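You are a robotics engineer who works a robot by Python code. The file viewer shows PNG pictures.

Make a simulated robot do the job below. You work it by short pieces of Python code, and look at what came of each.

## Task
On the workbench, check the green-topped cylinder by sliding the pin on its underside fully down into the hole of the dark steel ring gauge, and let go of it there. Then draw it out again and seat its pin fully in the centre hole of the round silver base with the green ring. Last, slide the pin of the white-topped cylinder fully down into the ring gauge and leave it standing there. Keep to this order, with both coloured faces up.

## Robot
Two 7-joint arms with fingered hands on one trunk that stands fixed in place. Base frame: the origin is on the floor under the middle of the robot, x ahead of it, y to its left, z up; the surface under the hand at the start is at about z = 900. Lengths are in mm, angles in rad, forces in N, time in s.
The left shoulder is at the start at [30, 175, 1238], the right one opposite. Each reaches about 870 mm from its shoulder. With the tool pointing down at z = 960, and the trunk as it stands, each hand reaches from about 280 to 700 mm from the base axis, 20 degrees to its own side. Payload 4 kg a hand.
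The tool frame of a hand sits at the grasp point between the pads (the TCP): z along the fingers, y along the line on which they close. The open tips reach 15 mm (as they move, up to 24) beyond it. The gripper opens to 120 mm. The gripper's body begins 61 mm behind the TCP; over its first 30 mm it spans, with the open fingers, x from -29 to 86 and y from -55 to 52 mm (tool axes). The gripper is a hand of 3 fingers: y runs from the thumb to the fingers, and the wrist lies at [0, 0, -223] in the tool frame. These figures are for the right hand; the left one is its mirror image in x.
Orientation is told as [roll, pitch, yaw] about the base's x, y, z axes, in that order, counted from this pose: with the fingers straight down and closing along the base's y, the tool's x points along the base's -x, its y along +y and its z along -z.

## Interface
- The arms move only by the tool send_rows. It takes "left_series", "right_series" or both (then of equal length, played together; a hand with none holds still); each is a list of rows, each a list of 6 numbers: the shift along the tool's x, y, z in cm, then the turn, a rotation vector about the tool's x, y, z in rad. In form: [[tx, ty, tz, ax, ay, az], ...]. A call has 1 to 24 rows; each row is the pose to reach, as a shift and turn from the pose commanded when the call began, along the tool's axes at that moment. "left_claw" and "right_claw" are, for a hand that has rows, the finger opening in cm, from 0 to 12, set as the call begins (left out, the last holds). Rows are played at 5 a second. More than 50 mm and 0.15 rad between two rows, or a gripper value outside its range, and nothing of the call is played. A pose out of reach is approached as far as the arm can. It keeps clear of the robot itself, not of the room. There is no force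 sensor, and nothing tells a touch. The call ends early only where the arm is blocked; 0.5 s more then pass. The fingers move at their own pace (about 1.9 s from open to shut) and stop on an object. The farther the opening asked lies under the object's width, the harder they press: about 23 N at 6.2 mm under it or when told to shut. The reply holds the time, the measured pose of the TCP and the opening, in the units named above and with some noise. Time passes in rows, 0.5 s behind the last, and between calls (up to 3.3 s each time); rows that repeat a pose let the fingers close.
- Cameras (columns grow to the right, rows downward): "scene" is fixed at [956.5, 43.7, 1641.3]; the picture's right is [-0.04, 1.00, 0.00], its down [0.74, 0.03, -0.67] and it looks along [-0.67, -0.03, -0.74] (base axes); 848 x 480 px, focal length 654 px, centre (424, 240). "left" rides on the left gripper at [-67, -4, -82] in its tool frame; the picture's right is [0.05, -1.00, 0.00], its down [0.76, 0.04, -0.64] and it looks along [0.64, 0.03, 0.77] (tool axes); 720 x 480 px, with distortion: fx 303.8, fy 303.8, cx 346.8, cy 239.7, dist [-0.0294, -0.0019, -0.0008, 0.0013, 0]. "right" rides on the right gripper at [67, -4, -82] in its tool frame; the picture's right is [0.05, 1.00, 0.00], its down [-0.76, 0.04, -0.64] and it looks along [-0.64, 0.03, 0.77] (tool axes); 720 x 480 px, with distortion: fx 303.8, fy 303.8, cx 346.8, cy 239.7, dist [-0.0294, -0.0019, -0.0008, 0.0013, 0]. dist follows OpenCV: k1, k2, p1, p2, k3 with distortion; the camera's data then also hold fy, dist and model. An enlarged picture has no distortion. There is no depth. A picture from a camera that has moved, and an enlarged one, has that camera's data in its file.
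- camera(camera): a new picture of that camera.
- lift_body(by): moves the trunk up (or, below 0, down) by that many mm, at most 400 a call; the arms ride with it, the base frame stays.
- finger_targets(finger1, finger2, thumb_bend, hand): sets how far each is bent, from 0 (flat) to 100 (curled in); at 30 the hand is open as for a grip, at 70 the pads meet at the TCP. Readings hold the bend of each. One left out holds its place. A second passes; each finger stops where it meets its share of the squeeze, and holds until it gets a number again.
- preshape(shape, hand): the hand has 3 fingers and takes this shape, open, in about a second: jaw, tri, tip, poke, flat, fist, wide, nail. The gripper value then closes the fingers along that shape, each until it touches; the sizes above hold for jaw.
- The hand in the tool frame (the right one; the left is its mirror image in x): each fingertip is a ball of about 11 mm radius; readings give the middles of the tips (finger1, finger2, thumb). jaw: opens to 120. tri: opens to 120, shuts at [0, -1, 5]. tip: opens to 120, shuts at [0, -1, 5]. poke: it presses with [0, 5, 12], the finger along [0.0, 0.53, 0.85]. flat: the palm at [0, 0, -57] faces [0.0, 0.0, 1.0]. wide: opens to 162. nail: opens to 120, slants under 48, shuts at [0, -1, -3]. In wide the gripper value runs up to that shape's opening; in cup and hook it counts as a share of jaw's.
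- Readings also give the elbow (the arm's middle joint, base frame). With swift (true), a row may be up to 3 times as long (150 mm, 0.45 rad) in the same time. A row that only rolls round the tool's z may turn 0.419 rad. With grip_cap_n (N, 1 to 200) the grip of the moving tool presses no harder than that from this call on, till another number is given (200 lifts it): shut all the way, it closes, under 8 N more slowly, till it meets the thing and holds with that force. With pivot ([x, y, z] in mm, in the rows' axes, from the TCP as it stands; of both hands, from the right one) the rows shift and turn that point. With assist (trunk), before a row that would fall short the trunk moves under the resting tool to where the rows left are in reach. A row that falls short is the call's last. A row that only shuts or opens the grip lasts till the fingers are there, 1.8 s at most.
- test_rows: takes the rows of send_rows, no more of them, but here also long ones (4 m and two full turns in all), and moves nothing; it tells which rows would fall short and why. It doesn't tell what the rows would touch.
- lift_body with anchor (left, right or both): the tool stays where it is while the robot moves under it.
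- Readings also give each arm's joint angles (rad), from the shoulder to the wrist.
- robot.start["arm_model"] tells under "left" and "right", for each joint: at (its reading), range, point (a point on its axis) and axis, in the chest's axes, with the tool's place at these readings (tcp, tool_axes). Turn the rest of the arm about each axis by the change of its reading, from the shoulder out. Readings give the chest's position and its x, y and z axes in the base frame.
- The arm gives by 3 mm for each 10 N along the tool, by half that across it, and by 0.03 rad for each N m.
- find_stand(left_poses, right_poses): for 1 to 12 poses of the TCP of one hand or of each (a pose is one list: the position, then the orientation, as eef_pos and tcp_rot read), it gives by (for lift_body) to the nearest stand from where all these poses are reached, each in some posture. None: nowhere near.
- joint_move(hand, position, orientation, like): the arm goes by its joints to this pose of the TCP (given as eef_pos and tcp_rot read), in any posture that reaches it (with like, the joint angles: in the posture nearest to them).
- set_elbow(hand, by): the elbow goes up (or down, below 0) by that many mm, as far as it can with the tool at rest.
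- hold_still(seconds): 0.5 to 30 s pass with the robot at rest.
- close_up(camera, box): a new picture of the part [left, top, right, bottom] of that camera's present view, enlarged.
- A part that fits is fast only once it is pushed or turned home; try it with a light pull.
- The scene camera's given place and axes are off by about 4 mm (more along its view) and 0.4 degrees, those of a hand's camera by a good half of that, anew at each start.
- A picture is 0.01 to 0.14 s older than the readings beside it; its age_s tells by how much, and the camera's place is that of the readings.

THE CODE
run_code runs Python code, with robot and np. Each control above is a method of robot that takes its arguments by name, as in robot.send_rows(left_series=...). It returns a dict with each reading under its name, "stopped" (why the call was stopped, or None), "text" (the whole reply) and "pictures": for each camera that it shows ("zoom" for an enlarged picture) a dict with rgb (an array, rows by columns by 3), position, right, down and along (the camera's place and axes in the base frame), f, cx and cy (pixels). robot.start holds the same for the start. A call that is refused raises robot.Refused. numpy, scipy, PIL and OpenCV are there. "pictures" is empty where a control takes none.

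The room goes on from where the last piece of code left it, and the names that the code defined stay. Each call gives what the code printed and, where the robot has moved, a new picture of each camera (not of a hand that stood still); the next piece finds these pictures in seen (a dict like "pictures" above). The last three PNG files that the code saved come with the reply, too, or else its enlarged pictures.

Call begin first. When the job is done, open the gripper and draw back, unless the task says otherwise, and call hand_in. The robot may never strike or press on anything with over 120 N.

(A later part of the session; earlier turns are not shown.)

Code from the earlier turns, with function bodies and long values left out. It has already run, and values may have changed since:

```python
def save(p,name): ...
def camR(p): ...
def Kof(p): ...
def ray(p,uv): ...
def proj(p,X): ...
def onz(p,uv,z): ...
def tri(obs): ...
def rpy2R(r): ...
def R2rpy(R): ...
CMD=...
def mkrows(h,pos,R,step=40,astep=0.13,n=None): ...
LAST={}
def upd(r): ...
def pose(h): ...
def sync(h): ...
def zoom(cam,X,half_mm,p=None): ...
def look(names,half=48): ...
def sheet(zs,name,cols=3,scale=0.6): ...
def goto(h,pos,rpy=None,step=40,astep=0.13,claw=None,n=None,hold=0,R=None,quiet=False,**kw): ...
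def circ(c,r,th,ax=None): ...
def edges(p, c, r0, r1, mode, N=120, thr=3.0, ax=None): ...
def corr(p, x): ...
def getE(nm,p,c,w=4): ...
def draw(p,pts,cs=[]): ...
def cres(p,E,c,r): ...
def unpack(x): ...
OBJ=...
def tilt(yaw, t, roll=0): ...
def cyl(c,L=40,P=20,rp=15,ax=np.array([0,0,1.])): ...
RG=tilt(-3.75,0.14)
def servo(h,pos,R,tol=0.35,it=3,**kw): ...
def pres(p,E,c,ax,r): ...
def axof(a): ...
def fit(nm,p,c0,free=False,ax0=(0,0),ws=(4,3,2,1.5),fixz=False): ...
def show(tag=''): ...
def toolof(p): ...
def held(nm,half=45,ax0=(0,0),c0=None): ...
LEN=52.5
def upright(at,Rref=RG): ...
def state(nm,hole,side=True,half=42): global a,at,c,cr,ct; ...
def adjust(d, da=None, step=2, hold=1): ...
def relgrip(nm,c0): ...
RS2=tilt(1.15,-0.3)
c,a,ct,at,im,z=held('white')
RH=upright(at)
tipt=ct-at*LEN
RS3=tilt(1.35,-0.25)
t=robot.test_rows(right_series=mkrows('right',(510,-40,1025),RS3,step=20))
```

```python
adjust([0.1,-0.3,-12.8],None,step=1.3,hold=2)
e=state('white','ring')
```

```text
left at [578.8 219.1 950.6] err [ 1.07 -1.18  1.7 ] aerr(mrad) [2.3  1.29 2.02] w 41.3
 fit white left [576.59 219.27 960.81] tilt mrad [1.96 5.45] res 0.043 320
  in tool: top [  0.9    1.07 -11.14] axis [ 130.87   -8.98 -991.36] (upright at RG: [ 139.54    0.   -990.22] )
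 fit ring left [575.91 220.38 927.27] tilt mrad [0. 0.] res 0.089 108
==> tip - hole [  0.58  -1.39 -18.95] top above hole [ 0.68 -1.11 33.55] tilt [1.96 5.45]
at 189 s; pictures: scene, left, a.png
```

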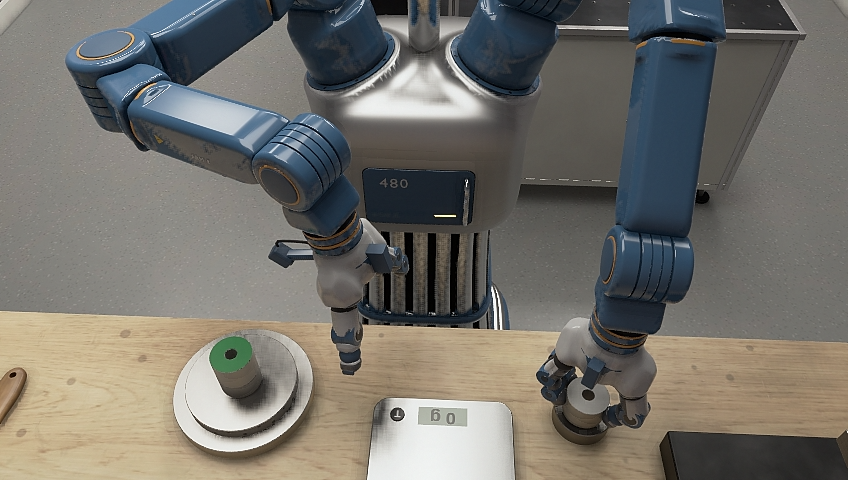

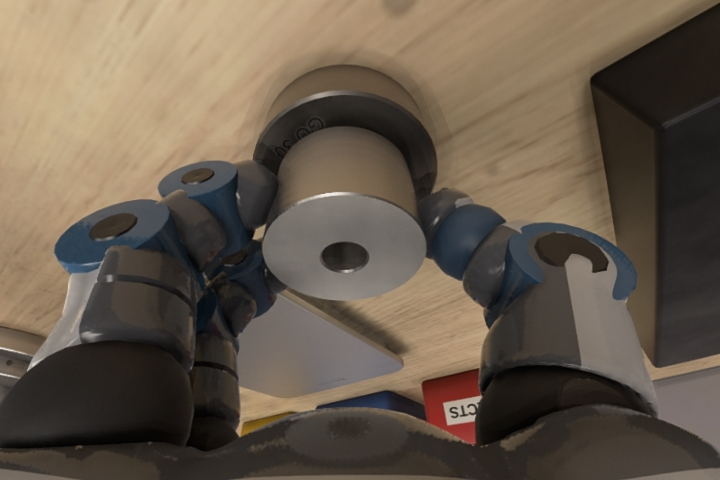

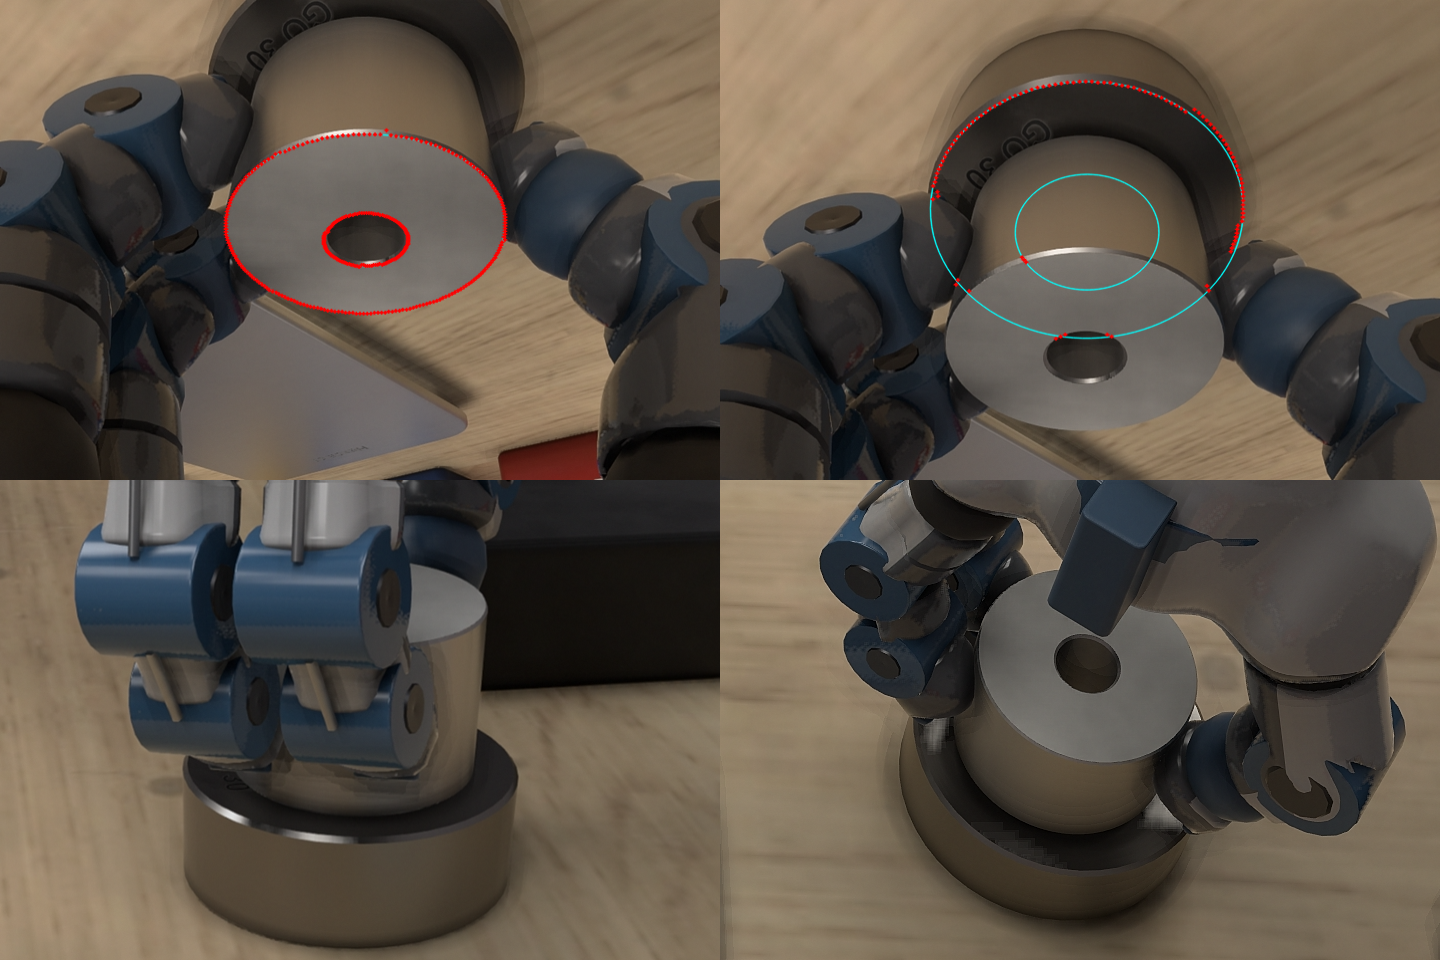

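```python
goto('left',CMD['left'][0],claw=8.0,hold=7)
goto('left',CMD['left'][0]+[0,0,75],R=RG,step=12,hold=2)
upd(robot.hold_still(seconds=1.5))
z=zoom('left',OBJ['ring']+[0,0,15],50)
cw,aw,im=fit('white',z,OBJ['ring']+[0,0,35],free=True); cr,_,im2=fit('ring',z,OBJ['ring'],ws=(3,2,1.5)); print(cw-cr)
sheet([im,im2,np.ascontiguousarray(zoom('right',OBJ['ring']+[0,0,8],42)['rgb'][::-1,::-1]),np.ascontiguousarray(zoom('scene',OBJ['ring']+[0,0,15],55)['rgb'][:,64:784])],'a.png',cols=2,scale=1)
```

```text
left at [579.  219.1 950.1] err [ 1.27 -1.18  1.2 ] aerr(mrad) [ 1.16 -0.35  2.02] w 79.4
left at [ 578.2  219.4 1024.4] err [ 0.47 -0.88  0.5 ] aerr(mrad) [-0.48  2.77  0.54] w 79.4
 fit white left [576.76 219.55 961.04] tilt mrad [3.34 5.51] res 0.035 320
 fit ring left [576.15 220.1  926.26] tilt mrad [0. 0.] res 0.057 148
[ 0.61 -0.55 34.78]
at 195 s; pictures: scene, left, a.png
```

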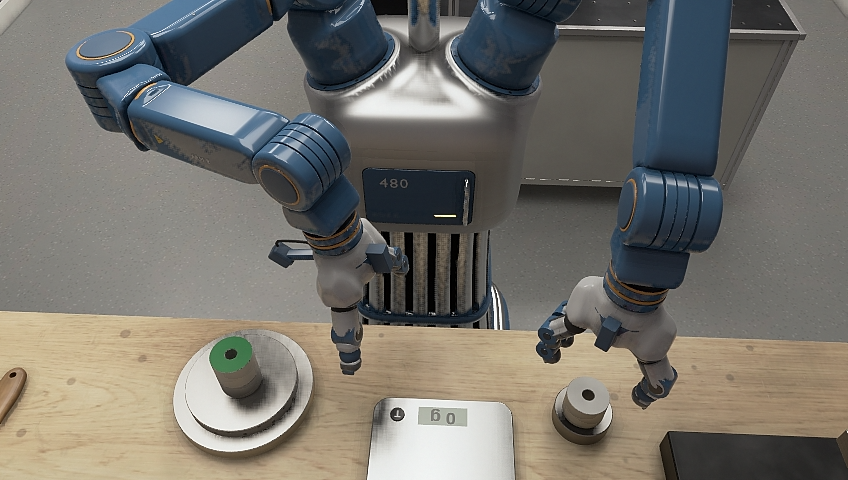

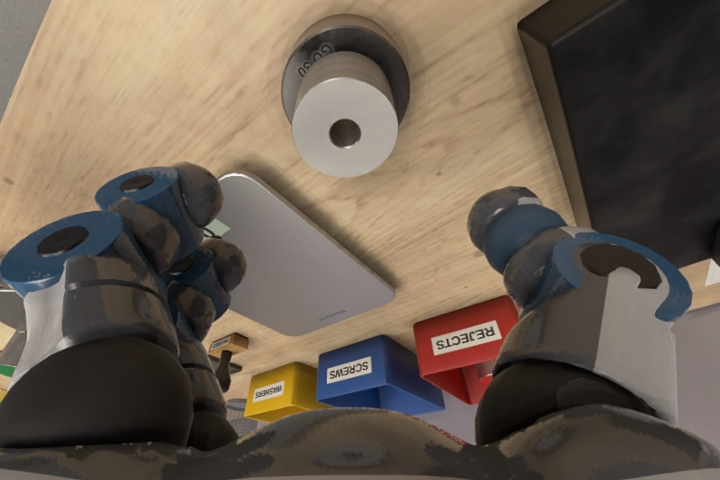

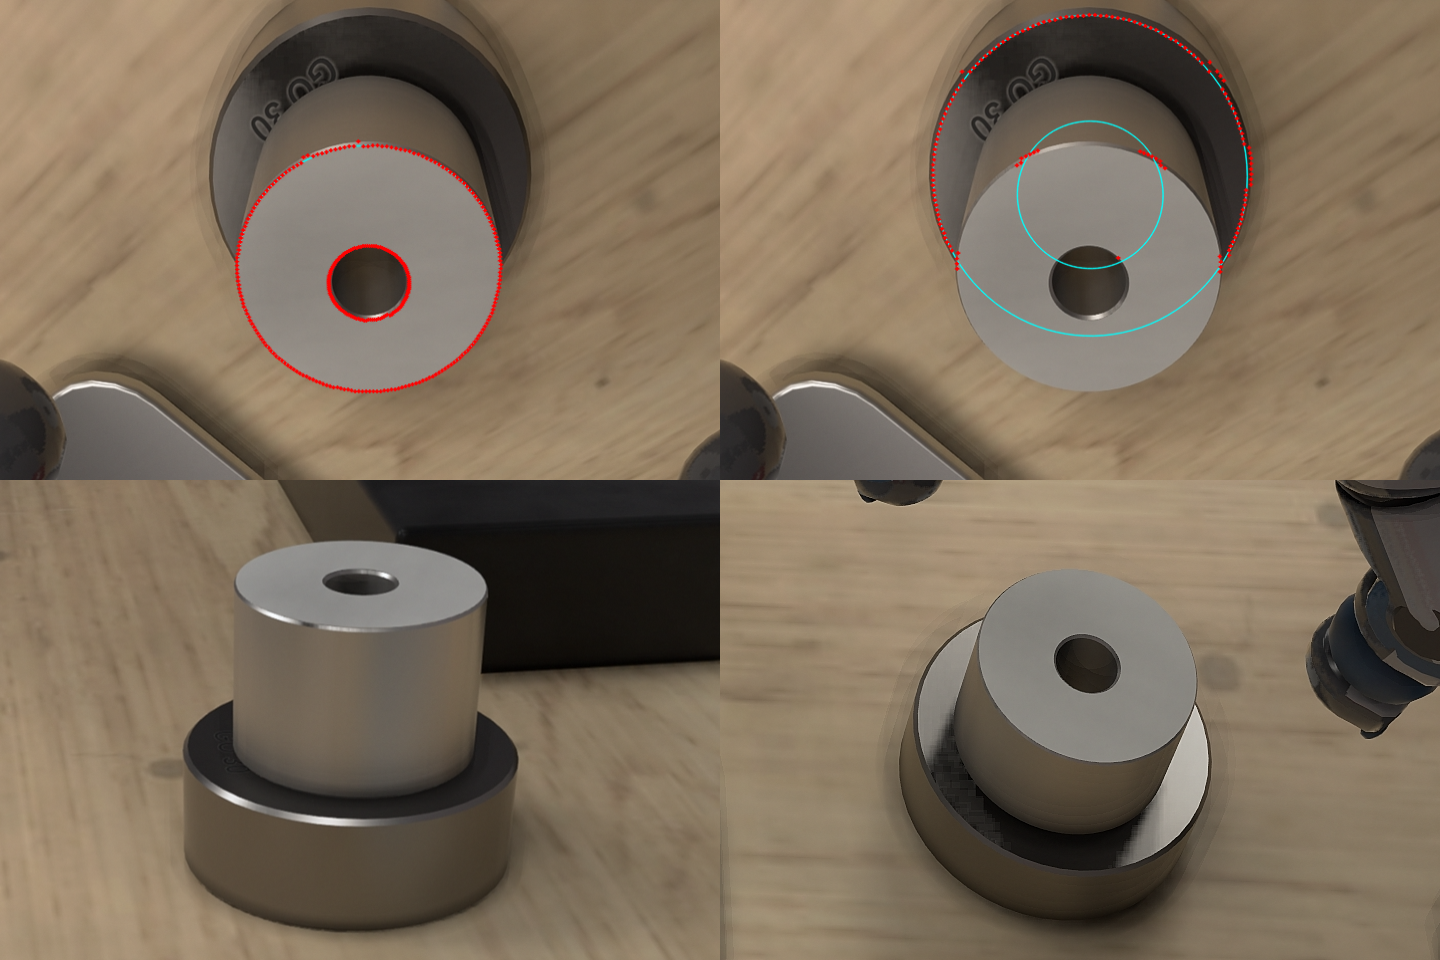

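```python
goto('left',CMD['left'][0]+[0,0,60],claw=12.0,step=20)
goto('left',(520,280,1170),step=30)
goto('right',(510,-40,1150),step=30)
goto('right',(470,-270,1190),R=tilt(0.6,0),step=30)
upd(robot.hold_still(seconds=2))
sheet([np.ascontiguousarray(zoom('scene',OBJ[n]+[0,0,15],70)['rgb'][:,64:784]) for n in ['base','ring']],'a.png',cols=2,scale=1)
```

```text
left at [ 579.5  220.  1084. ] err [ 1.77 -0.28  0.1 ] aerr(mrad) [-0.48  2.77  0.54] w 119.3
left at [ 518.6  280.5 1169.5] err [-1.4  0.5 -0.5] aerr(mrad) [-0.48  2.77  0.54] w 118.9
right at [ 511.7  -40.9 1149. ] err [ 1.7 -0.9 -1. ] aerr(mrad) [-4.67  2.03  5.24] w 119.8
right at [ 472.5 -270.4 1190.6] err [ 2.5 -0.4  0.6] aerr(mrad) [-4.13 -2.82 -0.  ] w 119.8
at 203 s; pictures: scene, right, left, a.png
```

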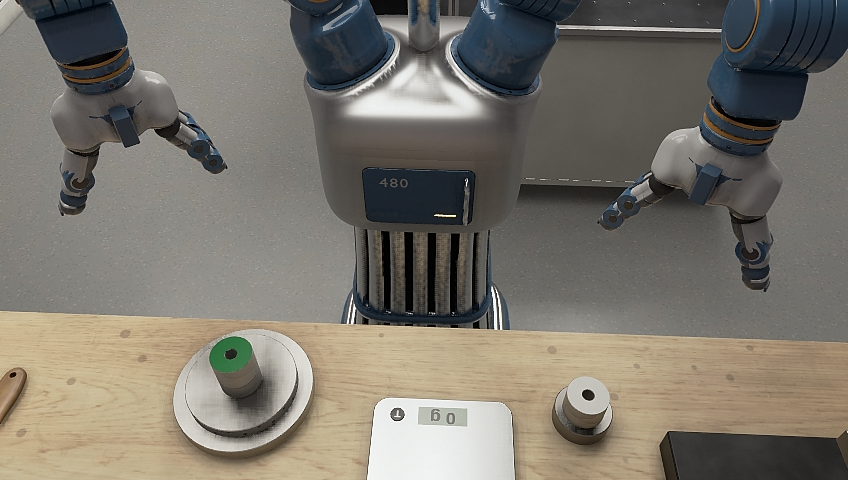

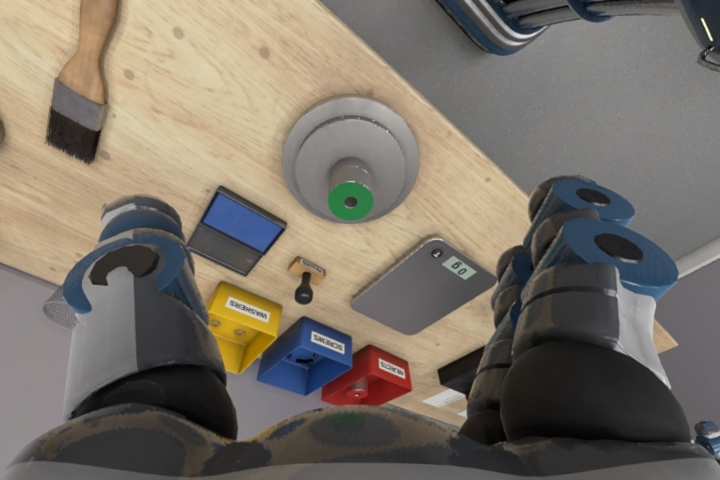

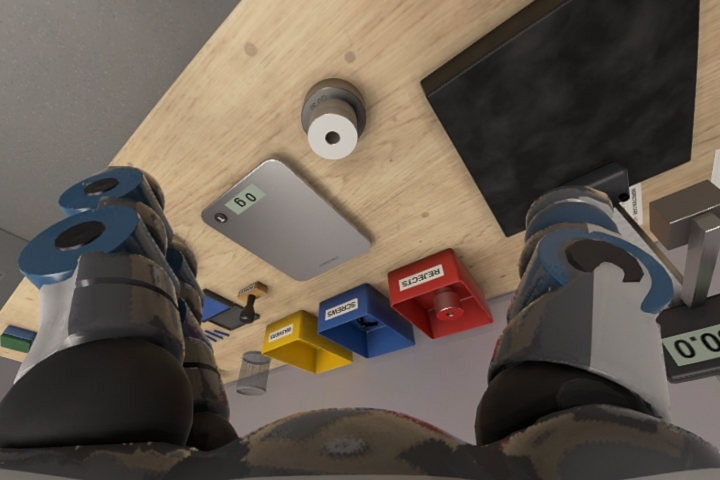

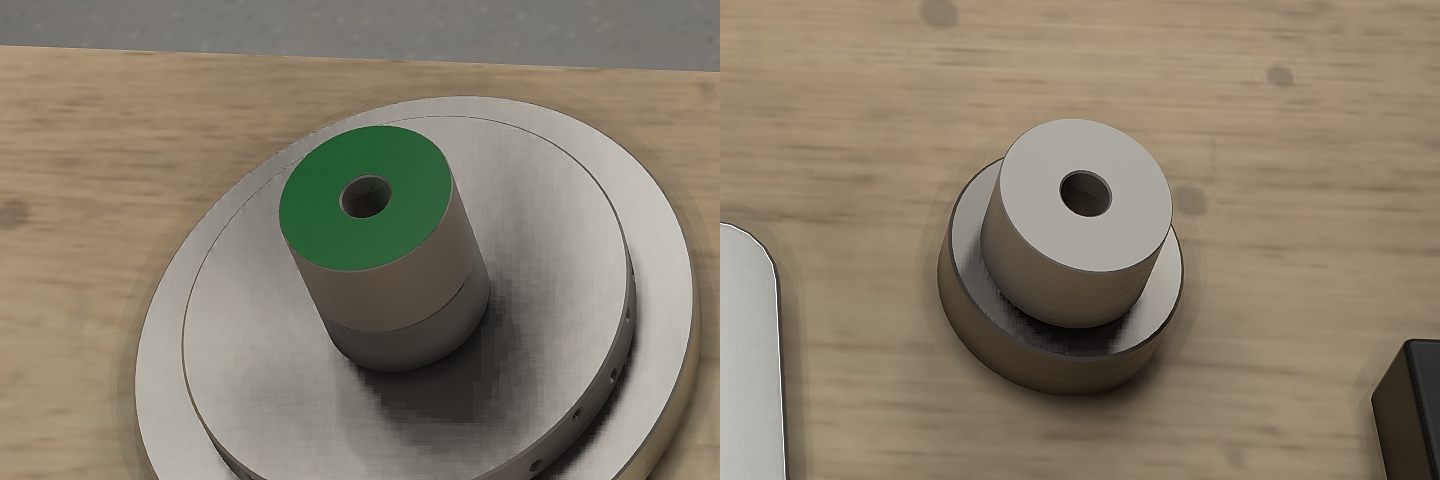

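Request:
hand_in()

```text
Handed in.
```

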